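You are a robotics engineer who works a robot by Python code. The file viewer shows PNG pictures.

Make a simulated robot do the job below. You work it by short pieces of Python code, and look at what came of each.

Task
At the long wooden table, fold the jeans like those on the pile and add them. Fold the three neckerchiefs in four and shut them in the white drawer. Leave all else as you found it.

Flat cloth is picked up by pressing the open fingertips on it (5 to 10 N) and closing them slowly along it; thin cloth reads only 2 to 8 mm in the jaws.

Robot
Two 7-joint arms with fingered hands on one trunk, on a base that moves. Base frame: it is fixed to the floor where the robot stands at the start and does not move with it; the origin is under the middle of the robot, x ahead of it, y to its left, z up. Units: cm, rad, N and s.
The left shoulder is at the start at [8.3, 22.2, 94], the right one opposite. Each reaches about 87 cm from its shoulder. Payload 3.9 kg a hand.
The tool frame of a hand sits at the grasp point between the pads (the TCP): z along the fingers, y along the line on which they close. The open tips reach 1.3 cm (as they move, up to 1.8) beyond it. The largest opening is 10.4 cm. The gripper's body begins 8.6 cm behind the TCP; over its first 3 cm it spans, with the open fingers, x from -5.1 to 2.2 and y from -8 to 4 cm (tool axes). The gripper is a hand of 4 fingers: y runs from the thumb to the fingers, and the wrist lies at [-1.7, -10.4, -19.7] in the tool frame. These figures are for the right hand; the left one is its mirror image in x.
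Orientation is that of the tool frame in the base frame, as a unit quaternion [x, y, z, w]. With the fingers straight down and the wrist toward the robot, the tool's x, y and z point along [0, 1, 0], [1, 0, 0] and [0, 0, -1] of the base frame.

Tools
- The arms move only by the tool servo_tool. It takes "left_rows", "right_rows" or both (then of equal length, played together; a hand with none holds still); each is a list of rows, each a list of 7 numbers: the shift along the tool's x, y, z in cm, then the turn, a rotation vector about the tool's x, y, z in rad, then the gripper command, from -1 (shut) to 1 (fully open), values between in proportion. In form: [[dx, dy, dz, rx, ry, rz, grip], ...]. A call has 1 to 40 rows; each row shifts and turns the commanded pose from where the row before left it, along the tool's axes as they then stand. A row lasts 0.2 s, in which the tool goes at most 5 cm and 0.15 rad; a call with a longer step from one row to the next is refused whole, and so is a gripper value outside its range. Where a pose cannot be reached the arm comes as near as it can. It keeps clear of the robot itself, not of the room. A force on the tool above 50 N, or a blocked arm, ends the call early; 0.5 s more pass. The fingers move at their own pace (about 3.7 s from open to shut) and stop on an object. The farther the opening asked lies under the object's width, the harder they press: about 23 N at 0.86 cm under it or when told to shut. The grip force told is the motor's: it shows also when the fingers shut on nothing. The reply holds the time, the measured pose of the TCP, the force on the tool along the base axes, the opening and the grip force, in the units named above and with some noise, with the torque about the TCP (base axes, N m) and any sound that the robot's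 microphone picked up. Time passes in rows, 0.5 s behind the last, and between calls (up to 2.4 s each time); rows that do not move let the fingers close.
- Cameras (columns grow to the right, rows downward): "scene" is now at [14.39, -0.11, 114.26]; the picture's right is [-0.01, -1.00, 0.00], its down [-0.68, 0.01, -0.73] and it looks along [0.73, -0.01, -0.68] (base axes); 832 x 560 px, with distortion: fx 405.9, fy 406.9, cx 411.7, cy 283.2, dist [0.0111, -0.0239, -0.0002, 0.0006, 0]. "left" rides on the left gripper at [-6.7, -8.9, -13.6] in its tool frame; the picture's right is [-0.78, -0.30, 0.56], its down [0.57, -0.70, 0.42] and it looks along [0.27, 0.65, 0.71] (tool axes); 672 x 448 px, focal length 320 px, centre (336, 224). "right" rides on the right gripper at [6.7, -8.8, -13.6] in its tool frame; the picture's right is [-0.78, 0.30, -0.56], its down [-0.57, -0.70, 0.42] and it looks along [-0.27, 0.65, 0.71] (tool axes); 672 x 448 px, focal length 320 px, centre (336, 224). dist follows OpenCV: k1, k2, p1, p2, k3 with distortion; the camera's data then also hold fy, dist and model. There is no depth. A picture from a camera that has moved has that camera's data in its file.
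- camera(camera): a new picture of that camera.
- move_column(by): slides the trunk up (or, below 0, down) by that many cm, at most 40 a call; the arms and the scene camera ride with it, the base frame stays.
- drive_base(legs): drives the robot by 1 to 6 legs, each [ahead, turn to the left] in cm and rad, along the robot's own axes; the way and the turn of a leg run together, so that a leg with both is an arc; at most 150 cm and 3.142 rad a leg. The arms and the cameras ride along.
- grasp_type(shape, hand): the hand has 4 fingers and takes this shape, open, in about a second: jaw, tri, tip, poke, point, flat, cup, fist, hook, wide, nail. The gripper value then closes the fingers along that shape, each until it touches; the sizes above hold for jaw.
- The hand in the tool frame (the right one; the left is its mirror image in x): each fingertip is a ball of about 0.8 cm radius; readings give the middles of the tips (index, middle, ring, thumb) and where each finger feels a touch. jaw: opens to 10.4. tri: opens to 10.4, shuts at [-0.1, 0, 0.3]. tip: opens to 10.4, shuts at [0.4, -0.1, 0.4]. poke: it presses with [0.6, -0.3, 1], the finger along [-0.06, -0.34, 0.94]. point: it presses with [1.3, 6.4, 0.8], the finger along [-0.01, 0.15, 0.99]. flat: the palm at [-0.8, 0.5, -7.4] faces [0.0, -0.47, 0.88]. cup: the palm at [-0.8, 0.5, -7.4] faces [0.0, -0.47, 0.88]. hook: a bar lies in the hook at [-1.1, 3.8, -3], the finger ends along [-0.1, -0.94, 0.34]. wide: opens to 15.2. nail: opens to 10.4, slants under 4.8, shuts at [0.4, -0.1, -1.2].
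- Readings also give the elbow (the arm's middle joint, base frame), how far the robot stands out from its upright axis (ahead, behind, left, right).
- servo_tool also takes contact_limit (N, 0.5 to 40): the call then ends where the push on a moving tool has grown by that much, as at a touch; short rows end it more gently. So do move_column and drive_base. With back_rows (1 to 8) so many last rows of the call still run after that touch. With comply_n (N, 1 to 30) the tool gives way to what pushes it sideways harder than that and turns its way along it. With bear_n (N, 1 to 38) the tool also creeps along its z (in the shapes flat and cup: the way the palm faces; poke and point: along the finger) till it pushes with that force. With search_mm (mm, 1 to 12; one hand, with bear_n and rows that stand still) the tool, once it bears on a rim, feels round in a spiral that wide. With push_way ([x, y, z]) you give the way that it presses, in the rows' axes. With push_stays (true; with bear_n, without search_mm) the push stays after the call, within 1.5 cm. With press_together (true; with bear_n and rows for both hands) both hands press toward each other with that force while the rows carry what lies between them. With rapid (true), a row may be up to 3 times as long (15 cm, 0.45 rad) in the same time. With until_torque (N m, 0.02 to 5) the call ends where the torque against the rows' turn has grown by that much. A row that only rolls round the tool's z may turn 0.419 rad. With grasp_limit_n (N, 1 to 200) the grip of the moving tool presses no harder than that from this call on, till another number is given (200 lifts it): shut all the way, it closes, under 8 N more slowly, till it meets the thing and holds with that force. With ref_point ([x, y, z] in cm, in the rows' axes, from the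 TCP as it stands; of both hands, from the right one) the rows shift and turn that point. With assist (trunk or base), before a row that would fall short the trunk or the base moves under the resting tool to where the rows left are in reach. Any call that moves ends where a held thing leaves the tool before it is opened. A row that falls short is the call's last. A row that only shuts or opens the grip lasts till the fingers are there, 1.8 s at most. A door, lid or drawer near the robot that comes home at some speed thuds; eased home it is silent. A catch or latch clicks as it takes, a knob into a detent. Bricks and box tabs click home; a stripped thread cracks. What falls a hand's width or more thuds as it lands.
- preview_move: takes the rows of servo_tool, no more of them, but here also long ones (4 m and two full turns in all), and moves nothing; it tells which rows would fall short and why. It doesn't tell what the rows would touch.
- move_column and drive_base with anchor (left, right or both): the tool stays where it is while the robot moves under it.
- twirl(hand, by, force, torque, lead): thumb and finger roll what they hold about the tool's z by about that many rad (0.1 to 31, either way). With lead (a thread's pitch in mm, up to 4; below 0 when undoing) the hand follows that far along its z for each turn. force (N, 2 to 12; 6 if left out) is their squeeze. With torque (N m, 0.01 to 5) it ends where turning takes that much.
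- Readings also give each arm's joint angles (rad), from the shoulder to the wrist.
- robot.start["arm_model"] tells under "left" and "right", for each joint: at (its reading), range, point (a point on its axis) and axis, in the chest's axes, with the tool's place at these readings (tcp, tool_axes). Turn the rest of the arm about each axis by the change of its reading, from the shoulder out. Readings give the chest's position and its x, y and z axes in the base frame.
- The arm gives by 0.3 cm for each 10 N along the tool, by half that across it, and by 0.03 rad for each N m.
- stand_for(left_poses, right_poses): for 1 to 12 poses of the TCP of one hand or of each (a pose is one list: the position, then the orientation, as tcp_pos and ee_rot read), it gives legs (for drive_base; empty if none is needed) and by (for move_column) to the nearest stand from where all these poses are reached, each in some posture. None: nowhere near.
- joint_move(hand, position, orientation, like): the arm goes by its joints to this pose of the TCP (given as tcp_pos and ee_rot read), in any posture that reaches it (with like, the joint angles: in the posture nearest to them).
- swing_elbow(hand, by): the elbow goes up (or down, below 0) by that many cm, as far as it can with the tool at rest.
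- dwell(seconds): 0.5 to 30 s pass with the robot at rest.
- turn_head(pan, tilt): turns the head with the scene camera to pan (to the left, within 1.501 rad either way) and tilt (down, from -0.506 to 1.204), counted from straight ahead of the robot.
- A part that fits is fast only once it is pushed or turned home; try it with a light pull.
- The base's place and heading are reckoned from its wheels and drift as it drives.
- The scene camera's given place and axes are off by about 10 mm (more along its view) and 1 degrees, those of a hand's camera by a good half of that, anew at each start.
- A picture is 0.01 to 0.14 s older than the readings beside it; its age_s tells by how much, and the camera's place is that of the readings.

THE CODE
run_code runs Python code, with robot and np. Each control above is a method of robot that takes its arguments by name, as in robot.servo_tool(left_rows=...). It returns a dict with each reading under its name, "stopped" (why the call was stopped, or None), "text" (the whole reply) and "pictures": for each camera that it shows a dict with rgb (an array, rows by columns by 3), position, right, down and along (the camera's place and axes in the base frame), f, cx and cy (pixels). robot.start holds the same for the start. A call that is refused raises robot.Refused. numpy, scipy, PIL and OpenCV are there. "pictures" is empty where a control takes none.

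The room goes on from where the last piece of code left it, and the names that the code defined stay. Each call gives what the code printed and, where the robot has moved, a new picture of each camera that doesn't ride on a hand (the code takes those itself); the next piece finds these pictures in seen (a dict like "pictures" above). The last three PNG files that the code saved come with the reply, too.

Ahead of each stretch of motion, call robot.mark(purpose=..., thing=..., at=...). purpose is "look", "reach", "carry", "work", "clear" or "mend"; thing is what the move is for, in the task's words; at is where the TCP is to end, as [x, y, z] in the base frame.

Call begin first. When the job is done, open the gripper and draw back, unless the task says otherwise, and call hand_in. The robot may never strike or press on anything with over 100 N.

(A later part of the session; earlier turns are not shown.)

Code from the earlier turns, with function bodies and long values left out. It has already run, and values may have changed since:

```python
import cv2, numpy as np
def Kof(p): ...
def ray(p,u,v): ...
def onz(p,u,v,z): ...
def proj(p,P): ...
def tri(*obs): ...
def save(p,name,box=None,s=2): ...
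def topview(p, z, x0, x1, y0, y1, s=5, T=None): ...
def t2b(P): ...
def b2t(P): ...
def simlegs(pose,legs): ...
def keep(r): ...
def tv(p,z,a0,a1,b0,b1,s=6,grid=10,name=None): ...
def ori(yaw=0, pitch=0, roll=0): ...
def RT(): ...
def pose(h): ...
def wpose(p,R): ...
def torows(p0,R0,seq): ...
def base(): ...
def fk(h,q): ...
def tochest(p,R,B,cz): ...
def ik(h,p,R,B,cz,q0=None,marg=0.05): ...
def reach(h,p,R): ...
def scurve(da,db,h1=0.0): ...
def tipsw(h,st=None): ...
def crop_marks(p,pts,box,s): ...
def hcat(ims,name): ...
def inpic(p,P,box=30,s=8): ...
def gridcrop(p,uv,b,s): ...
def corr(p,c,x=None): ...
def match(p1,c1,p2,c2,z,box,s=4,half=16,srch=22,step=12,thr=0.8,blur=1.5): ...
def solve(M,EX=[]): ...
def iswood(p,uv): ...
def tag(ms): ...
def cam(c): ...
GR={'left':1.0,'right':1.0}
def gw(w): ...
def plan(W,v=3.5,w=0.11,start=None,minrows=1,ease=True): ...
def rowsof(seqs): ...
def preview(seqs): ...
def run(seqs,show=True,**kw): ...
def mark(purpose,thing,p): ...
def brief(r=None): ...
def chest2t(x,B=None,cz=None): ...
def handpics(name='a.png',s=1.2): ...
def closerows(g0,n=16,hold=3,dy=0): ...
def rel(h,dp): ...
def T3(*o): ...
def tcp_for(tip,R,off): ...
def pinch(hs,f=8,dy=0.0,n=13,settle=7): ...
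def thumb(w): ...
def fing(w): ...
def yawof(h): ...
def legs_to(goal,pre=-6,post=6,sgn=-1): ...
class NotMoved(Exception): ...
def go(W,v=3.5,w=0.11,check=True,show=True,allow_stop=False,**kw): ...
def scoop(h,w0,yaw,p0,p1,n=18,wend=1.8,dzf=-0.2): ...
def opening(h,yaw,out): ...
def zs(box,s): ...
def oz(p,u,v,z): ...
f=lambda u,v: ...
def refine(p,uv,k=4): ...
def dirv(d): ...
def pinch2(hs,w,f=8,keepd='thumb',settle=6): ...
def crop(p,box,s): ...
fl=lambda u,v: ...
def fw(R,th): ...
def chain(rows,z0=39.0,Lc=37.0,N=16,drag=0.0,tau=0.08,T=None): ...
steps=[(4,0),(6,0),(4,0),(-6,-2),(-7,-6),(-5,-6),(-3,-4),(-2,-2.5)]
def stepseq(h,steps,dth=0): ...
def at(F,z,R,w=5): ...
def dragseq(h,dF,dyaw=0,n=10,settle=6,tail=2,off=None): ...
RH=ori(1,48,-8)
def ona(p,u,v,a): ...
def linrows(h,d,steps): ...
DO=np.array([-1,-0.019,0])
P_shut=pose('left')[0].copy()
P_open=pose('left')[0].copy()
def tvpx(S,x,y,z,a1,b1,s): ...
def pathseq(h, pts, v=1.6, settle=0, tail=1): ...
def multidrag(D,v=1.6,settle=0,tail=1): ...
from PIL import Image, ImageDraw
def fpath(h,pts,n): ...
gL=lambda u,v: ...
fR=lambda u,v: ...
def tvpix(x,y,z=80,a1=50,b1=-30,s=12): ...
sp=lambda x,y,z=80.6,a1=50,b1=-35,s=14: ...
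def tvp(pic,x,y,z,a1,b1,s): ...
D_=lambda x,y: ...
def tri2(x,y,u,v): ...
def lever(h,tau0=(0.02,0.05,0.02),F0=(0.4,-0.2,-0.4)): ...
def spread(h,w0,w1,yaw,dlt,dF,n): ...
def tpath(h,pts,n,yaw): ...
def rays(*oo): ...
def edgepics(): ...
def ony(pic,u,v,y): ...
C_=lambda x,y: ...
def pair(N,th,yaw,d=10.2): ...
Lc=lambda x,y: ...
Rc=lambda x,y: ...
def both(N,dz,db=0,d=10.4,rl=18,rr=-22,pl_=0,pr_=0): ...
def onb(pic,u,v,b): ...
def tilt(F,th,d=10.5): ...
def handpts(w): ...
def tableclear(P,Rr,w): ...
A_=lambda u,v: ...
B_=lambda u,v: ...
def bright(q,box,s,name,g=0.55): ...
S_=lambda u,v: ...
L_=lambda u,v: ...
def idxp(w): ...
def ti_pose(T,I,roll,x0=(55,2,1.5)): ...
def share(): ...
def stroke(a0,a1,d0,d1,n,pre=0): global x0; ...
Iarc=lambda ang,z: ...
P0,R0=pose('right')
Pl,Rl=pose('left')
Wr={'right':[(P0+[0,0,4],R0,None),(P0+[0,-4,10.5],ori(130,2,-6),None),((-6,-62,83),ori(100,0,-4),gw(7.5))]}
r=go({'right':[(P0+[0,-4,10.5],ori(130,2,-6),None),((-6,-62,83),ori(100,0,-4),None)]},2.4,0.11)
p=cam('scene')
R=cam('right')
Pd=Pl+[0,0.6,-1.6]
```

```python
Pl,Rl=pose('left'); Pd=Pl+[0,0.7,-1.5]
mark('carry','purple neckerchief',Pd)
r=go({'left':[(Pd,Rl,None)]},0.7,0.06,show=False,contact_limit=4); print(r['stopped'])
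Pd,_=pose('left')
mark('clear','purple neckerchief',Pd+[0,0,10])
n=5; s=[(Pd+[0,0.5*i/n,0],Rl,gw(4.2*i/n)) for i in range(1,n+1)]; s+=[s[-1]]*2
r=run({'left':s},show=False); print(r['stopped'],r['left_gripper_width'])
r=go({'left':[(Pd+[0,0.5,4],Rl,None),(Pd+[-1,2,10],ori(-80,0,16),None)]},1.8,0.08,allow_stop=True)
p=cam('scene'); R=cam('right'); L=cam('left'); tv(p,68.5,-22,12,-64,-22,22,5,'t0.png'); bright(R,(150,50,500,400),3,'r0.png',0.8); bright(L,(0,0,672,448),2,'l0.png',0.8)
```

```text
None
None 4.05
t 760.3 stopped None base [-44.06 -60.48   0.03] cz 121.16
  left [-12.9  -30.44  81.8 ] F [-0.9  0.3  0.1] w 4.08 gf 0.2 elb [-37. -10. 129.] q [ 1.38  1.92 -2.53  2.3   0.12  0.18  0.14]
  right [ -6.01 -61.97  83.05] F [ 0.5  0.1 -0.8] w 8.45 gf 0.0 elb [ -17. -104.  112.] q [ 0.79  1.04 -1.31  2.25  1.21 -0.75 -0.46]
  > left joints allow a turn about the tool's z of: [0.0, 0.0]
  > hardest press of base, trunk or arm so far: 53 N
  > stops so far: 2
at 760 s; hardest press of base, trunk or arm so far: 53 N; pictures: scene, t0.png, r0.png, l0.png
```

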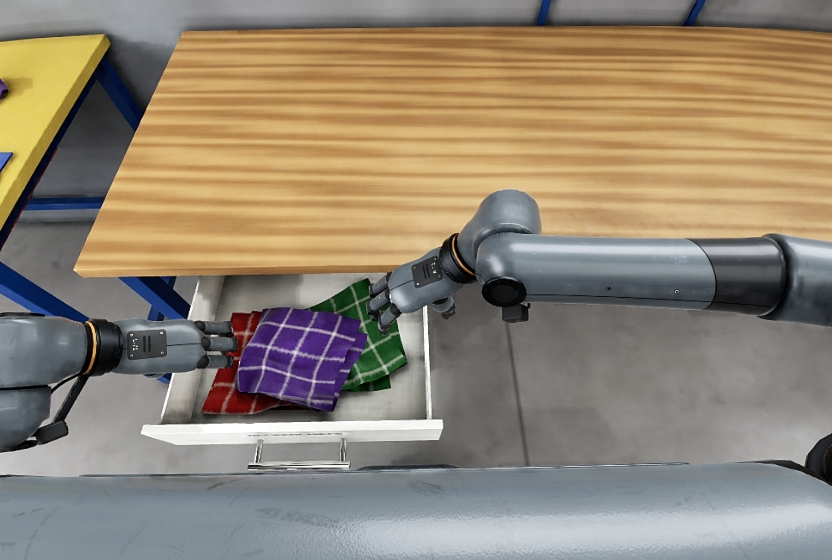

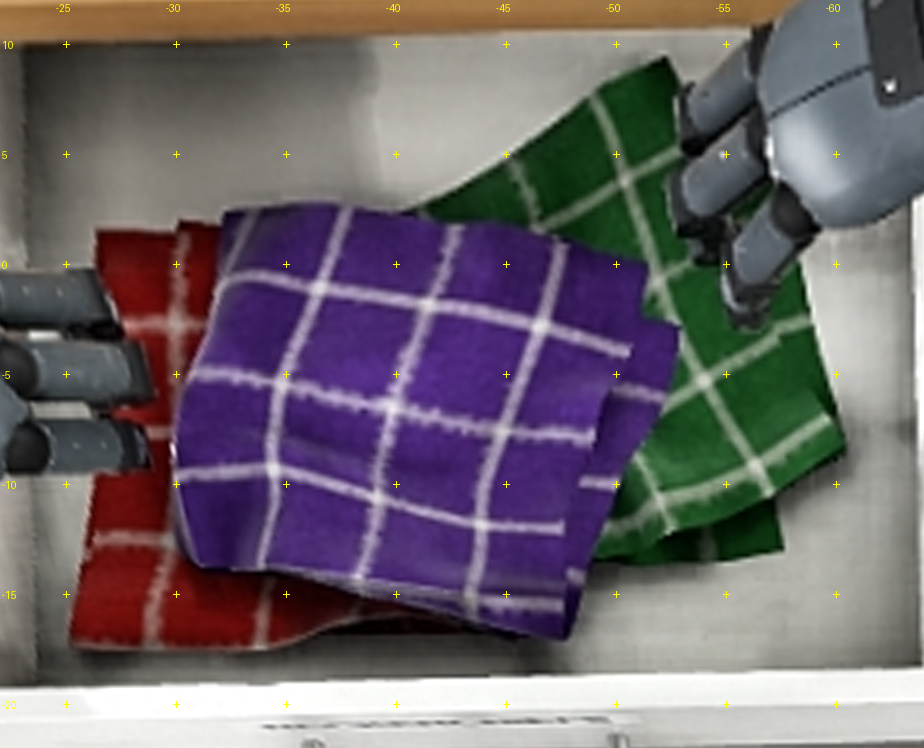

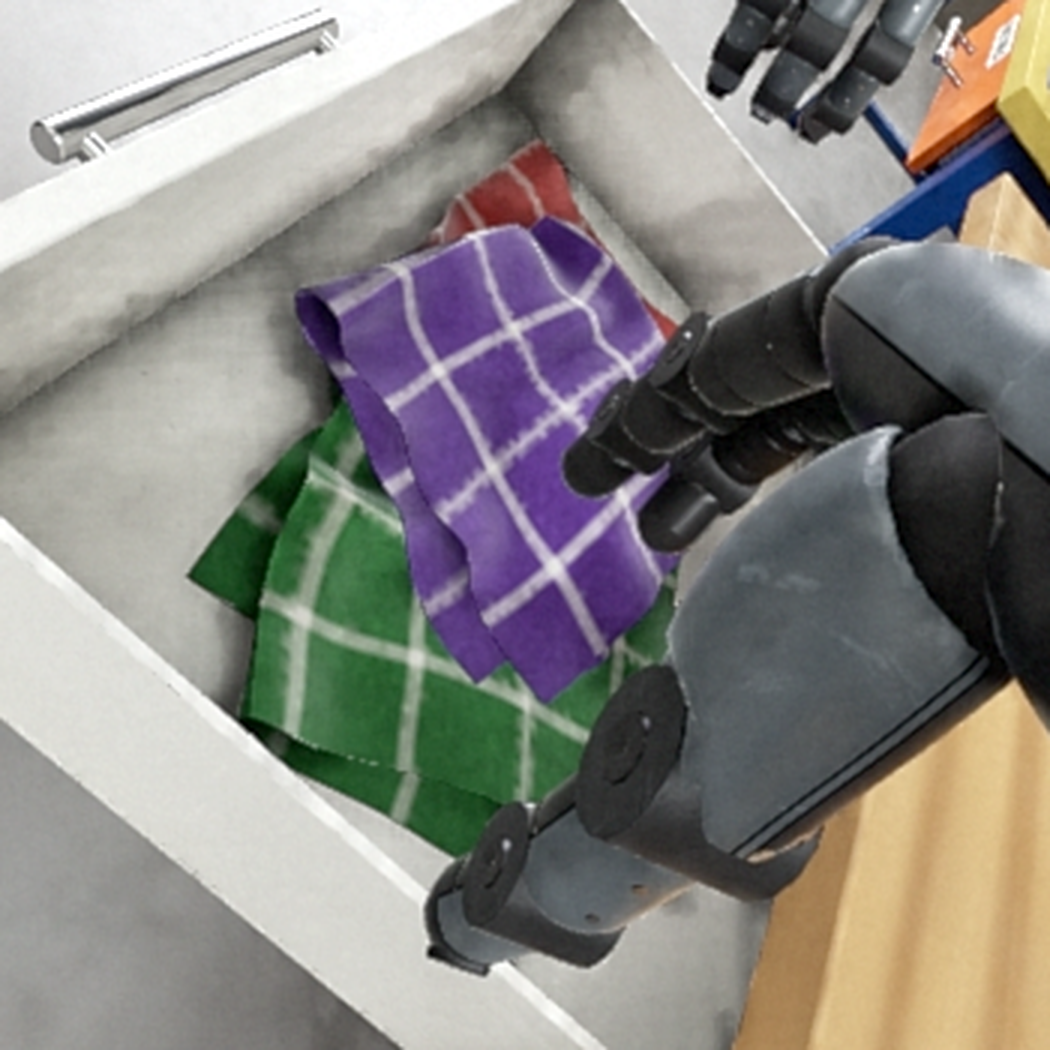

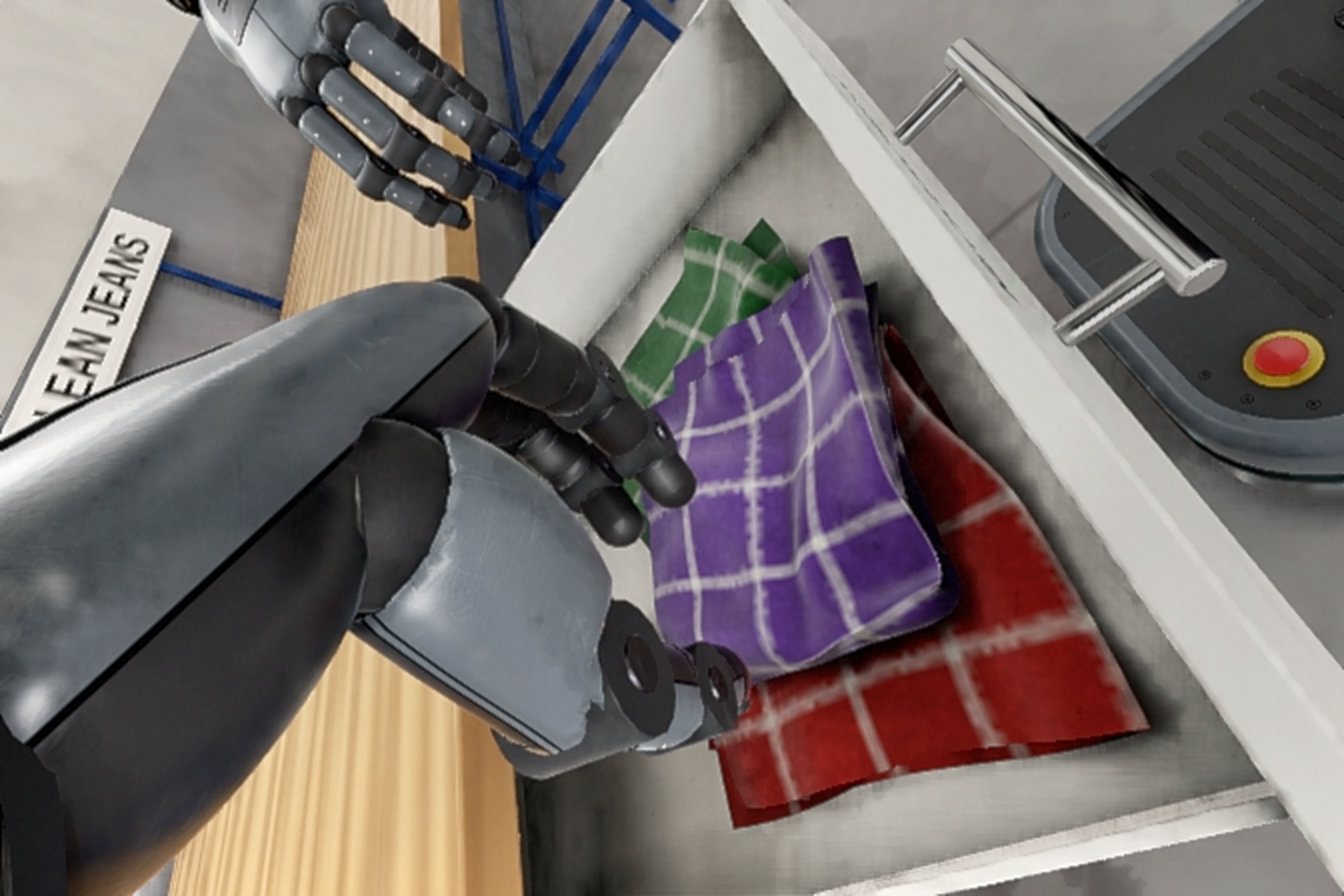

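```python
R_=lambda u,v:(R,150+u/3,50+v/3); L_=lambda u,v:(L,u/2,v/2)
for n,a_,b_ in[('c3/centre',R_(403,275),L_(843,305)),('c2/centre',R_(480,238),L_(862,400)),('c3/l2',R_(438,370),L_(805,385)),('c2/l2',R_(513,325),L_(808,470)),('c1/l2',R_(580,300),L_(815,545)),('hinge corner',R_(548,217),L_(937,588)),('tube end',R_(300,292),L_(835,238)),('c2/l3',R_(568,408),L_(752,485)),('red corner',R_(541,142),L_(1147,730))]:
    X,e=T3(a_,b_); print(n,X.round(1),e)
print(P_open,P_shut,DO)
brief()
```

```text
c3/centre [-15.9 -44.4  70.6] [0.34, 0.34]
c2/centre [-15.  -39.3  70.8] [0.18, 0.18]
c3/l2 [-11.9 -44.   68.3] [0.13, 0.13]
c2/l2 [-10.9 -39.2  69. ] [0.32, 0.32]
c1/l2 [ -9.9 -35.3  69.7] [0.02, 0.02]
hinge corner [-13.9 -31.5  68.8] [0.06, 0.06]
tube end [-17.4 -48.5  70.3] [0.02, 0.02]
c2/l3 [ -7.  -40.4  68.9] [0.1, 0.1]
red corner [-17.4 -25.1  67.4] [0.22, 0.22]
[-25.32 -43.74  69.34] [  2.85 -43.16  69.32] [-1.   -0.02  0.  ]
t 760.3 stopped None base [-44.06 -60.48   0.03] cz 121.16
  left [-12.9  -30.44  81.8 ] F [-0.9  0.3  0.1] w 4.08 gf 0.2 elb [-37. -10. 129.] q [ 1.38  1.92 -2.53  2.3   0.12  0.18  0.14]
  right [ -6.01 -61.97  83.05] F [ 0.5  0.1 -0.8] w 8.45 gf 0.0 elb [ -17. -104.  112.] q [ 0.79  1.04 -1.31  2.25  1.21 -0.75 -0.46]
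  > left joints allow a turn about the tool's z of: [0.0, 0.0]
  > hardest press of base, trunk or arm so far: 53 N
  > stops so far: 2
at 760 s; hardest press of base, trunk or arm so far: 53 N; pictures: none, as the robot has not moved
```

```python
print(RH.as_euler('xyz',degrees=True).round(1))
def handle_path(sh,pitch=48,yaw=1,roll=-8):
    Rh=ori(yaw,pitch,roll); S=np.array([sh,0,0]); zt=Rh.apply([0,0,1]); bar=P_open-0.6*RH.apply([0,0,1]); Pg=bar+0.6*zt+S
    W=[((-16+0.3*sh-4,-34,83),ori(-50,18,8),gw(4)),(Pg+[-3.2,3,10.5],ori(-12,38,-5),gw(3.8)),(Pg-4.5*zt,Rh,gw(3.8)),(Pg,Rh,gw(3.8)),(Pg+(P_shut-P_open)/2,Rh,gw(0)),(Pg+(P_shut-P_open),Rh,gw(0))]
    return W
for sh in(0,6,12,16):
    for pt in(48,38):
        s=plan({'left':handle_path(sh,pt)},4,0.14); print(sh,pt,len(s['left']),preview(s))
```

```text
[131.7   5.3  85. ]
0 48 24 left hand would fall short: row 4, 5, 6 (row 4: joint 3, 4 at its end (1 is at the shoulder); short by 1.5 cm and 0.105 rad; another posture of the arm reaches the last pose; with assist the robot looks for a place from which the rows are in reach)
0 38 24 left hand would fall short: row 4, 5, 6 (row 4: joint 3, 4 at its end (1 is at the shoulder); short by 1.5 cm and 0.105 rad; another posture of the arm reaches the last pose; with assist the robot looks for a place from which the rows are in reach)
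6 48 24 left hand would fall short: row 4, 5, 6 (row 4: joint 3, 4 at its end (1 is at the shoulder); short by 0.9 cm and 0.07 rad; another posture of the arm reaches the last pose; with assist the robot looks for a place from which the rows are in reach)
6 38 24 left hand would fall short: row 4, 5, 6 (row 4: joint 3, 4 at its end (1 is at the shoulder); short by 0.9 cm and 0.07 rad; another posture of the arm reaches the last pose; with assist the robot looks for a place from which the rows are in reach)
12 48 24 left hand would fall short: row 4, 5 (row 4: joint 3, 4 at its end (1 is at the shoulder); short by 0.5 cm and 0.035 rad; another posture of the arm reaches the last pose; with assist the robot looks for a place from which the rows are in reach)
12 38 24 left hand would fall short: row 4, 5 (row 4: joint 3, 4 at its end (1 is at the shoulder); short by 0.5 cm and 0.035 rad; another posture of the arm reaches the last pose; with assist the robot looks for a place from which the rows are in reach)
16 48 24 left hand would fall short: row 5 (row 5: joint 3, 4 at its end (1 is at the shoulder); short by 1.0 cm and 0.122 rad; another posture of the arm reaches the last pose; with assist the robot looks for a place from which the rows are in reach)
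16 38 24 left hand would fall short: row 5 (row 5: joint 3, 4 at its end (1 is at the shoulder); short by 1.0 cm and 0.122 rad; another posture of the arm reaches the last pose; with assist the robot looks for a place from which the rows are in reach)
at 760 s; hardest press of base, trunk or arm so far: 53 N; pictures: scene
```

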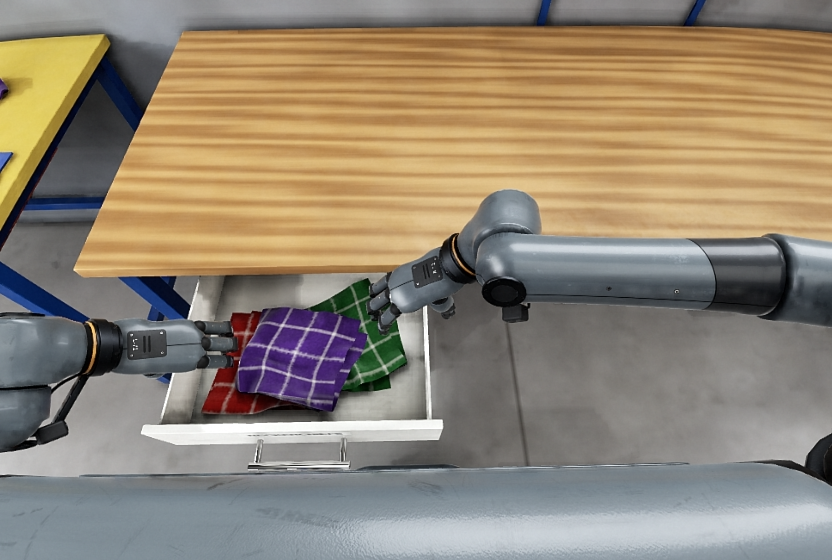

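```python
Rh=RH; zt=Rh.apply([0,0,1]); Pg=np.array(P_open,float)
def path(a1,a2):
    return [a1,a2,(Pg+[-4.5,1.5,9.5],ori(-6,42,-6),gw(3.8)),(Pg-4.5*zt,Rh,gw(3.8)),(Pg,Rh,gw(3.8)),(np.array(P_shut),Rh,gw(0))]
for a1,a2 in[(((-13,-40,81),ori(-75,6,14),gw(4)),((-20,-43,81),ori(-40,28,4),gw(4))),
             (((-12,-42,80.5),ori(-65,10,10),gw(4)),((-19,-44,81),ori(-30,32,0),gw(4))),
             (((-10,-41,81),ori(-80,15,10),gw(4)),((-16,-45,81),ori(-40,35,0),gw(4))),
             (((-13,-41,81),ori(-60,0,5),gw(4)),((-20,-44,81),ori(-20,22,-3),gw(4)))]:
    s=plan({'left':path(a1,a2)},4,0.14); print(len(s['left']),preview(s))
```

```text
23 every row is in reach
23 every row is in reach
23 every row is in reach
23 every row is in reach
at 760 s; hardest press of base, trunk or arm so far: 53 N; pictures: scene
```

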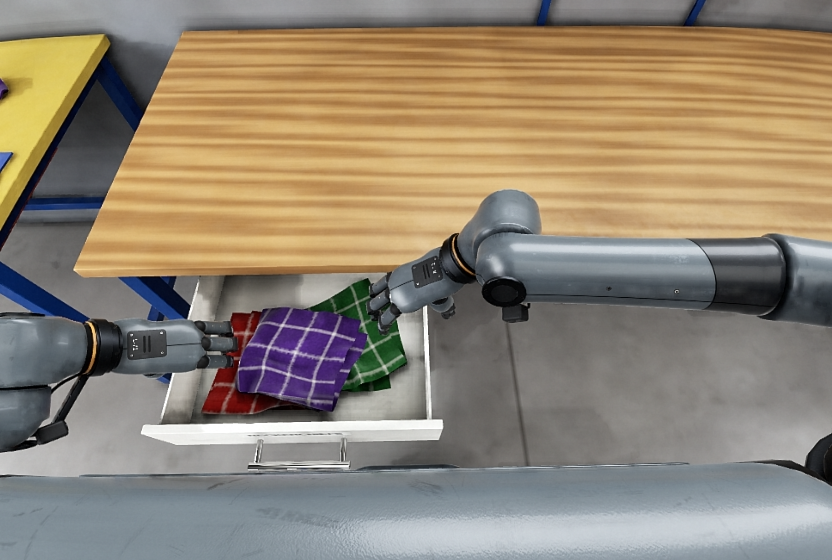

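```python
Wp=path(((-13,-40,81.3),ori(-75,6,14),gw(4)),((-20,-43,81.5),ori(-40,28,4),gw(4)))
mark('reach','white drawer',Pg)
r=go({'left':Wp[:4]},3.2,0.11)
L=cam('left'); p=cam('scene')
im=Image.fromarray(L['rgb']).resize((1344,896),Image.LANCZOS); d=ImageDraw.Draw(im)
bar=Pg-0.6*zt
for db in(-7,0,7):
    u,v=proj(L,t2b(bar+[0,db,0]))[0]*2; d.ellipse([u-6,v-6,u+6,v+6],outline='red',width=2)
im.save('l0.png'); print(bar)
```

```text
t 768.3 stopped None base [-44.06 -60.48   0.03] cz 121.09
  left [-28.69 -43.25  72.51] F [-0.7 -0.9  0. ] w 3.88 gf 0.0 elb [-58. -21. 107.] q [-0.81  0.83 -1.02  1.91  0.91  1.16 -0.7 ]
  right [ -6.01 -61.99  83.05] F [ 0.4 -0.2 -0.7] w 8.45 gf 0.0 elb [ -17. -104.  112.] q [ 0.79  1.04 -1.31  2.25  1.21 -0.75 -0.45]
  > left joints allow a turn about the tool's z of: [4.014, -0.349]
  > hardest press of base, trunk or arm so far: 53 N
  > stops so far: 2
[-25.76 -43.67  69.74]
at 768 s; hardest press of base, trunk or arm so far: 53 N; pictures: scene, l0.png
```

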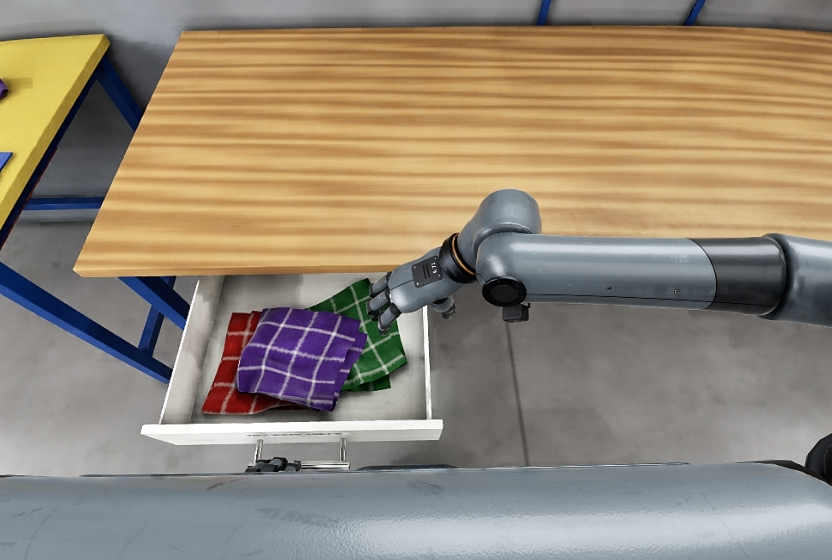

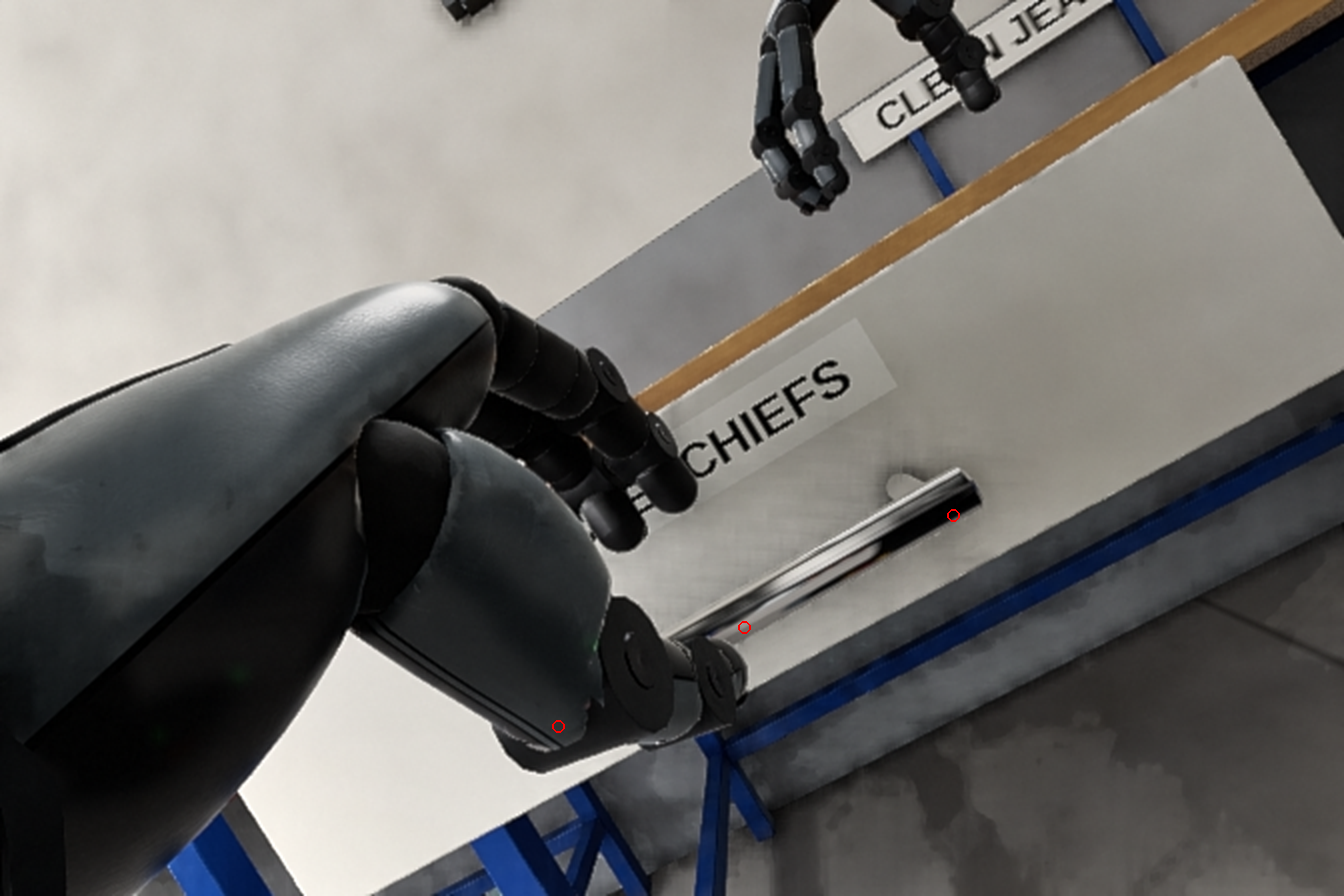

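```python
Pg2=Pg+[-0.05,0,0.35]
r=go({'left':[(Pg2,Rh,None)]},1.0,0.06,show=False,contact_limit=6); print(r['stopped'])
if r['stopped']: raise NotMoved('touch')
r=keep(robot.servo_tool(left_rows=[[0,0,0,0,0,0,-1]]*2)); GR['left']=-1; print(r['stopped'],r['left_gripper_width'],r['left_finger_force'],RT().inv().apply(r['left_contact_force']).round(1))
if not 0.7<r['left_gripper_width']<2.2: raise NotMoved('grip')
mark('work','white drawer',np.array(P_shut)+[0,0,0.35])
steps=[0.3,0.6,1.0,1.4]+[1.6]*12+[1.4,1.1,0.8,0.5,0.3]; print(sum(steps))
r=keep(robot.servo_tool(left_rows=linrows('left',-np.array(DO),steps),comply_n=8)); brief()
L=cam('left'); save(L,'l0.png',None,1.6)
```

```text
None
None 0.12 23.0 [-1.3 -2.  -7.6]
Traceback (most recent call last):
  File "code269", line 5, in <module>
    if not 0.7<r['left_gripper_width']<2.2: raise NotMoved('grip')
                                            ^^^^^^^^^^^^^^^^^^^^^^
NotMoved: grip
at 773 s; hardest press of base, trunk or arm so far: 53 N; pictures: scene
```

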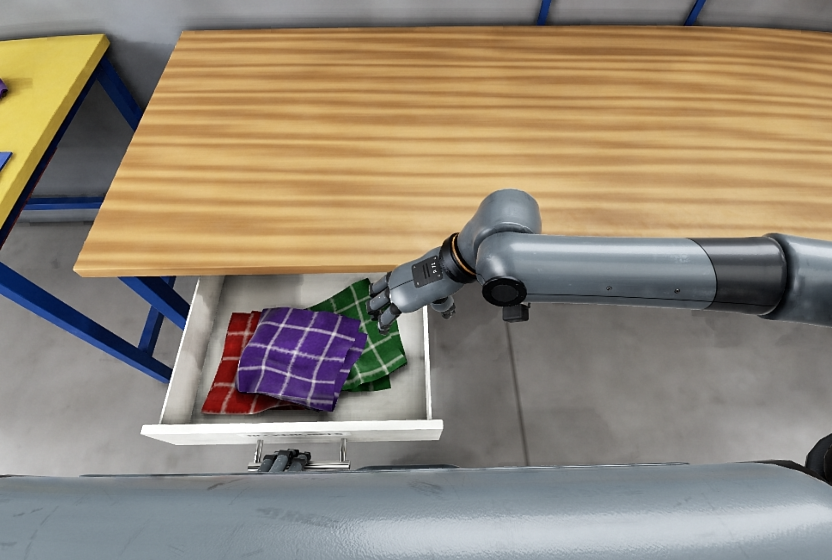

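```python
L=cam('left'); bright(L,(180,130,520,400),4,'l0.png',0.7); brief(); print([b2t(t).round(2) for t in tipsw('left')])
print([l for l in r['text'].split('\n') if 'touch' in l or 'fingertips' in l])
R=cam('right'); bright(R,(0,0,300,200),4,'r0.png',0.9)
```

```text
t 772.8 stopped None base [-44.06 -60.48   0.03] cz 121.09
  left [-25.34 -43.66  69.31] F [-1.3 -2.  -7.6] w 0.12 gf 23.0 elb [-56. -23. 104.] q [-0.72  0.74 -1.    1.8   0.94  1.12 -0.68]
  right [ -5.99 -61.96  83.07] F [ 0.4  0.1 -0.6] w 8.45 gf 0.0 elb [ -17. -104.  112.] q [ 0.8   1.05 -1.31  2.25  1.21 -0.75 -0.45]
  > left_mean force: [-0.04, -1.21, -1.57]
  > left_touch: [[-0.72, 0.57, -0.58], [0.91, 0.11, -0.4], [2.89, 0.46, -0.97], [0.03, -0.71, -0.78]]
  > right_mean force: [0.39, 0.12, -0.75]
  > left joints allow a turn about the tool's z of: [5.411, -2.618]
  > hardest press of base, trunk or arm so far: 53 N
  > stops so far: 2
[array([-24.92, -44.37,  69.51]), array([-25.  , -42.53,  69.23]), array([-24.93, -40.65,  69.22]), array([-25.81, -43.69,  68.49])]
['left_fingertips: [[-0.69, 0.42, 0.26], [1.15, 0.18, 0.16], [3.03, 0.24, -0.01], [0.0, -0.93, 0.2]]', 'left_touch: [[-0.72, 0.57, -0.58], [0.91, 0.11, -0.4], [2.89, 0.46, -0.97], [0.03, -0.71, -0.78]]', 'right_fingertips: [[1.11, 4.89, 0.47], [-1.14, 4.86, 0.44], [-3.42, 4.95, -0.02], [0.02, -4.98, 0.25]]']
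at 773 s; hardest press of base, trunk or arm so far: 53 N; pictures: l0.png, r0.png
```

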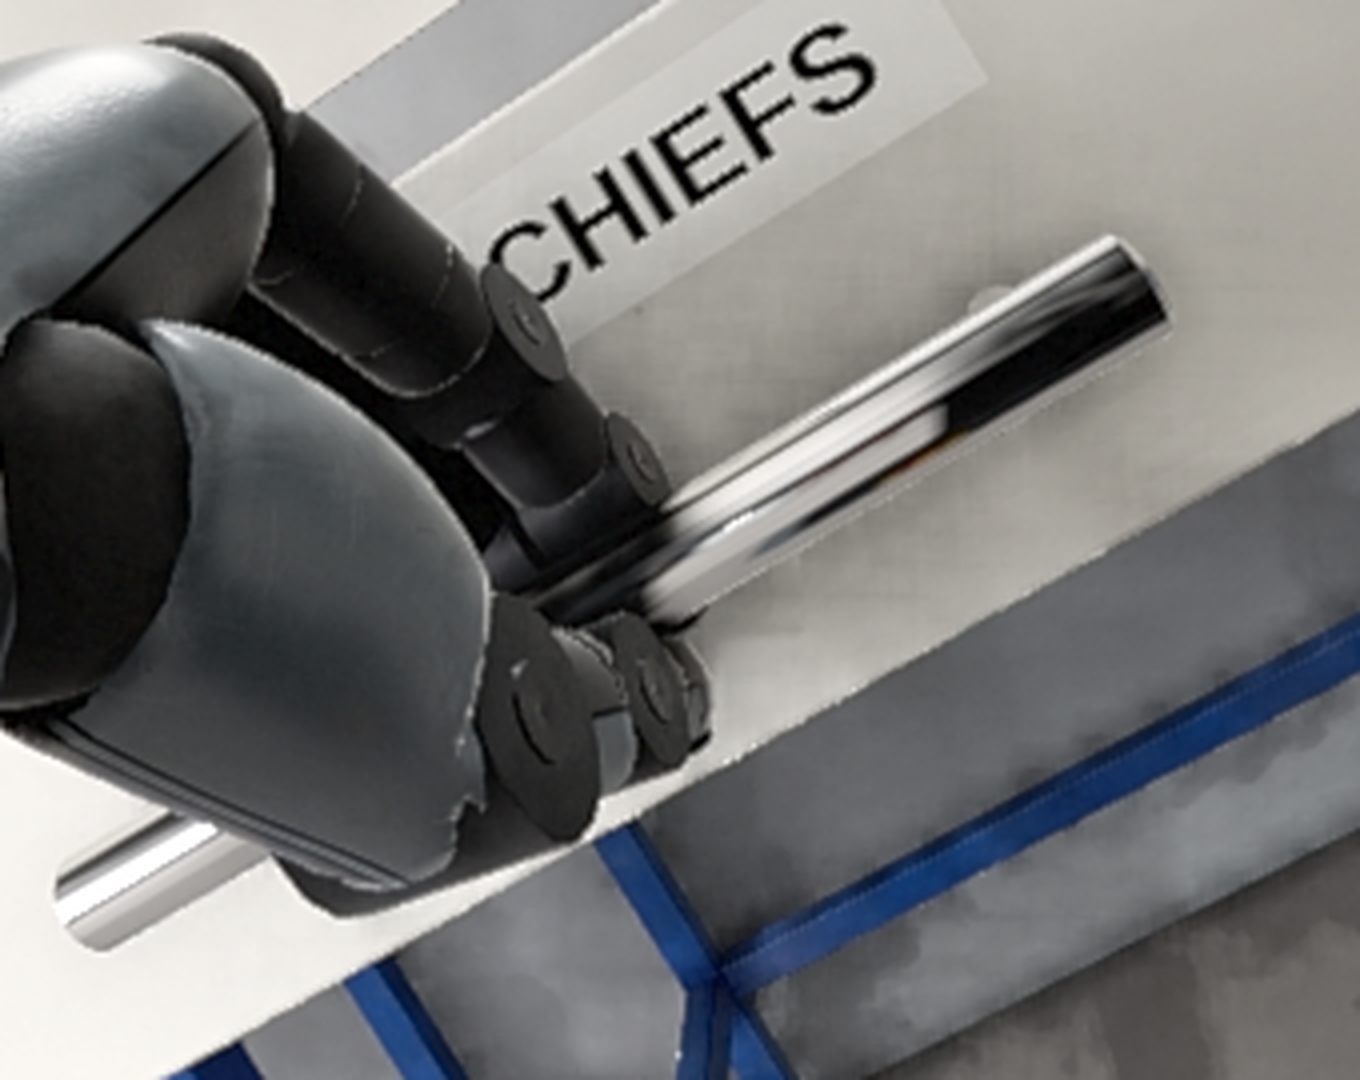

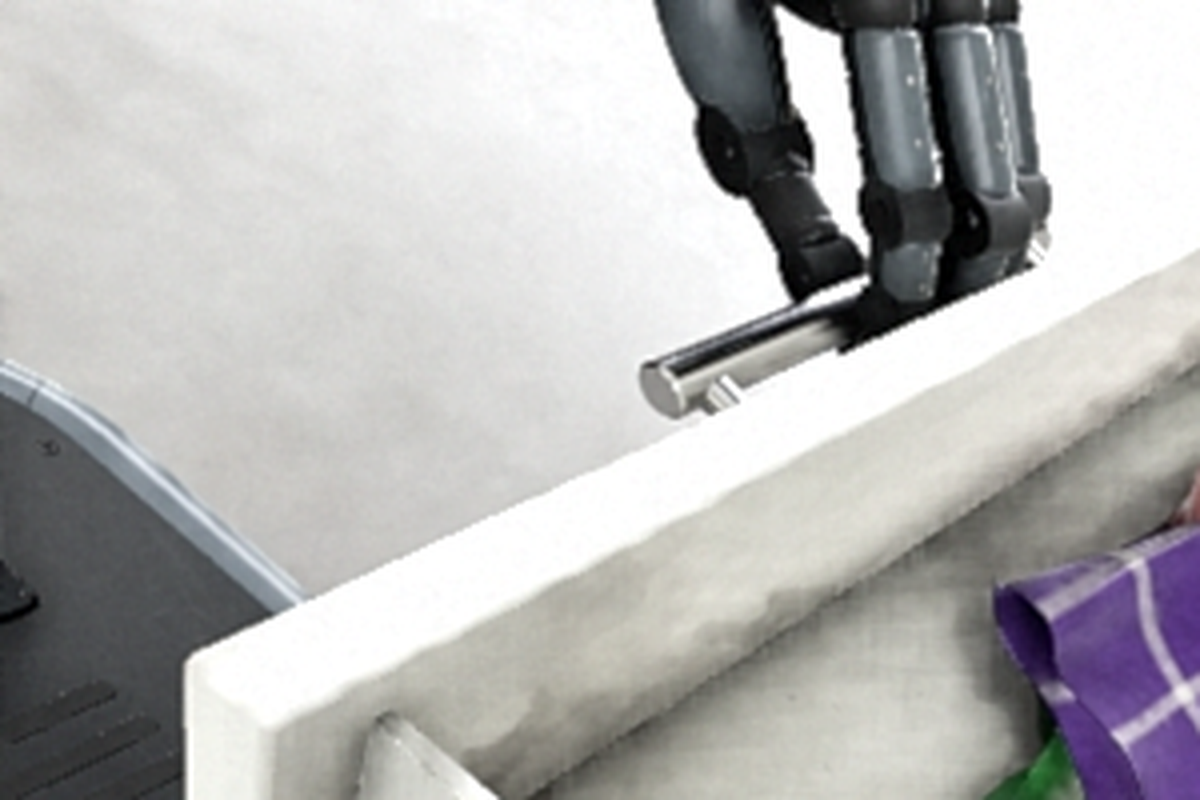

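```python
mark('work','white drawer',np.array(P_shut))
steps=[0.3,0.6,1.0,1.4]+[1.6]*12+[1.4,1.1,0.8,0.5,0.3]; print(sum(steps))
r=keep(robot.servo_tool(left_rows=linrows('left',-np.array(DO),steps),comply_n=10)); brief()
L=cam('left'); save(L,'l0.png',None,1.8); R=cam('right'); save(R,'r0.png',None,1.8)
```

```text
26.6
t 777.5 stopped None base [-44.06 -60.48   0.03] cz 121.07
  left [  0.78 -43.17  68.87] F [-11.8   0.8  -5.2] w 0.1 gf 22.9 elb [-46. -27.  96.] q [-0.32  0.49 -0.66  1.71  1.26  0.58 -0.84]
  right [ -6.04 -61.95  83.06] F [ 0.3 -0.  -0.6] w 8.45 gf 0.1 elb [ -17. -104.  112.] q [ 0.79  1.04 -1.31  2.25  1.21 -0.75 -0.45]
  > left_touch: [[-0.76, 0.38, -1.25], -, -, [0.01, -0.71, -0.79]]
  > left joints allow a turn about the tool's z of: [5.76, -1.396]
  > hardest press of base, trunk or arm so far: 53 N
  > stops so far: 2
at 778 s; hardest press of base, trunk or arm so far: 53 N; pictures: scene, l0.png, r0.png
```

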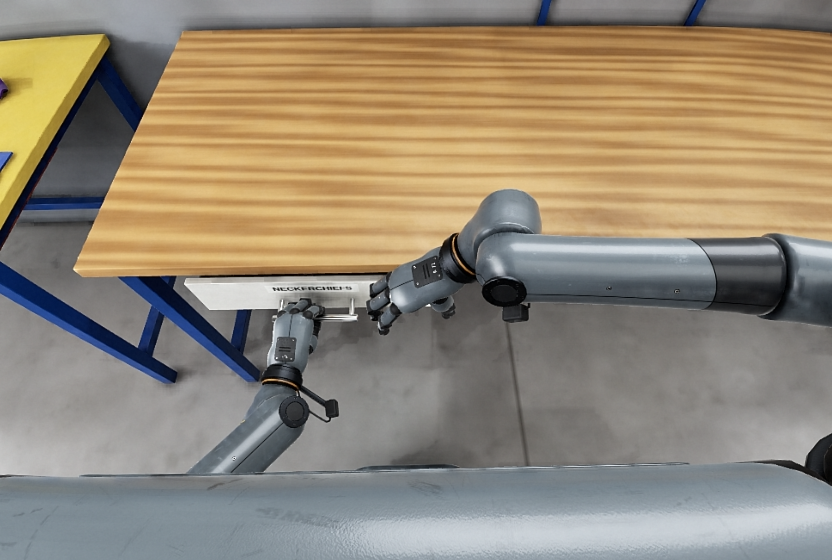

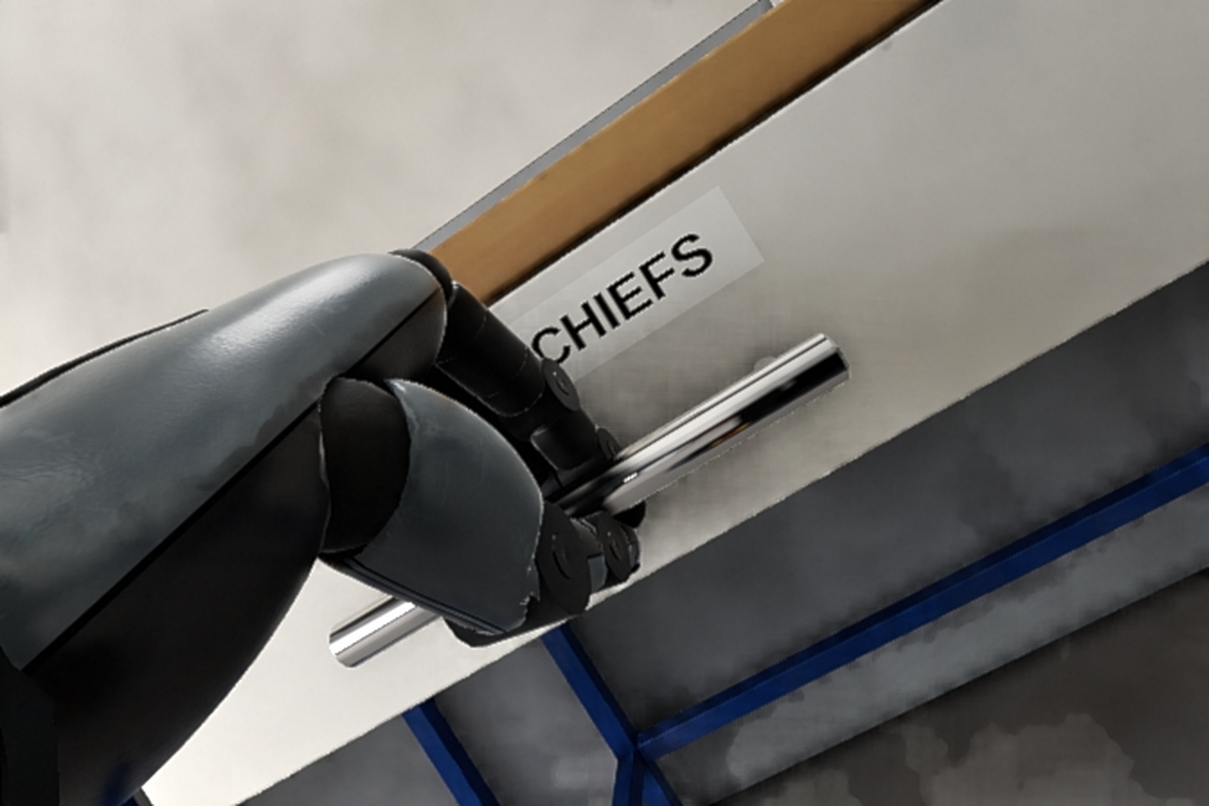

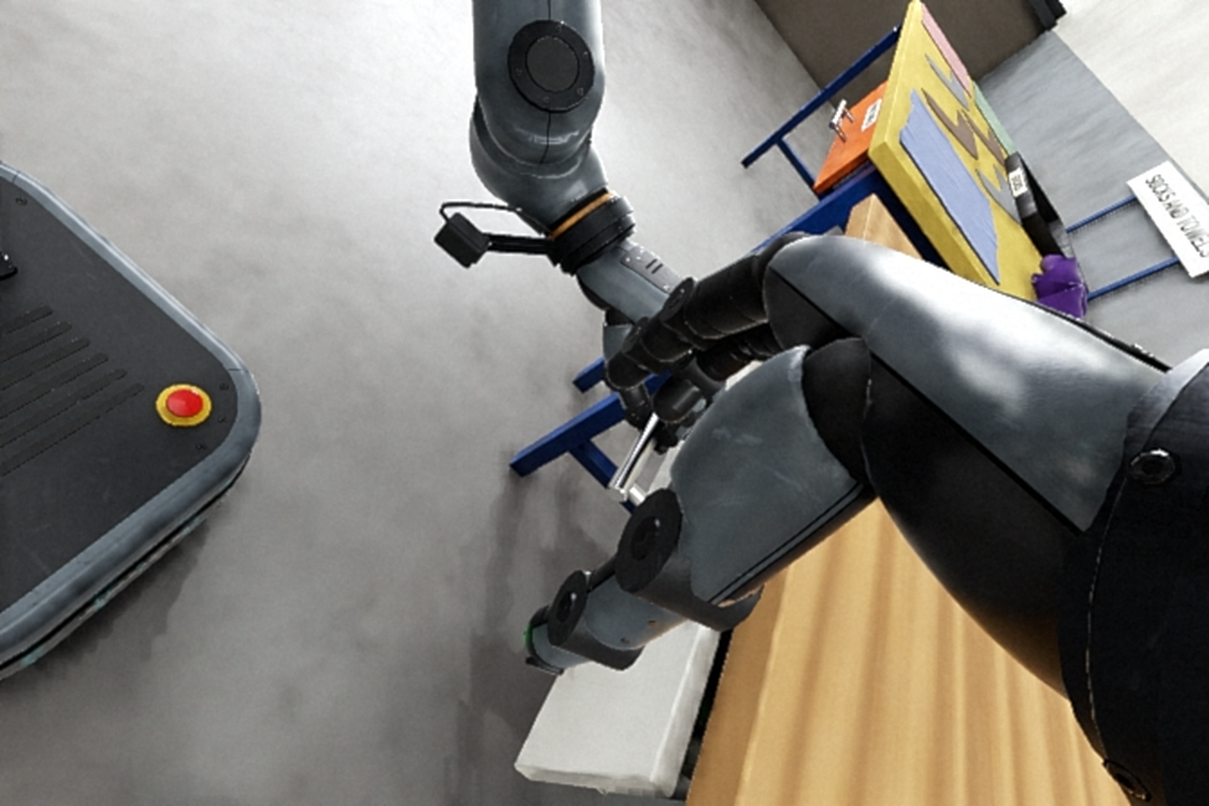

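```python
r=keep(robot.servo_tool(left_rows=linrows('left',-np.array(DO),[0.3]*6+[0.15]*14),contact_limit=10)); brief()
L=cam('left'); save(L,'l0.png',None,1.8); R=cam('right'); bright(R,(230,300,450,448),5,'r0.png',1.0); p=cam('scene'); save(p,'s0.png',(160,240,460,360),4)
```

```text
t 781.3 stopped stopped in row 17 (left hand): the force on the tool changed by as much as was asked; the commanded pose now lies on the row's line, as far along as the tool got base [-44.04 -60.48   0.03] cz 121.08
  left [  3.48 -43.12  68.55] F [-6.3 -0.1 -1.3] w 0.07 gf 23.6 elb [-43. -27.  95.] q [-0.26  0.46 -0.65  1.65  1.27  0.56 -0.83]
  right [ -6.   -61.99  83.05] F [ 0.3 -0.1 -0.8] w 8.45 gf 0.1 elb [ -17. -104.  112.] q [ 0.79  1.04 -1.31  2.25  1.21 -0.75 -0.46]
  > left_touch: [[-0.85, 0.5, -1.48], -, -, [0.08, -0.85, -1.89]]
  > left joints allow a turn about the tool's z of: [5.934, -1.396]
  > hardest press of base, trunk or arm so far: 53 N
  > stops so far: 2
  > stopped in row 17 (left hand): the force on the tool changed by as much as was asked; the commanded pose now lies on the row's line, as far along as the tool got
at 781 s; hardest press of base, trunk or arm so far: 53 N; pictures: scene, l0.png, r0.png, s0.png
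```

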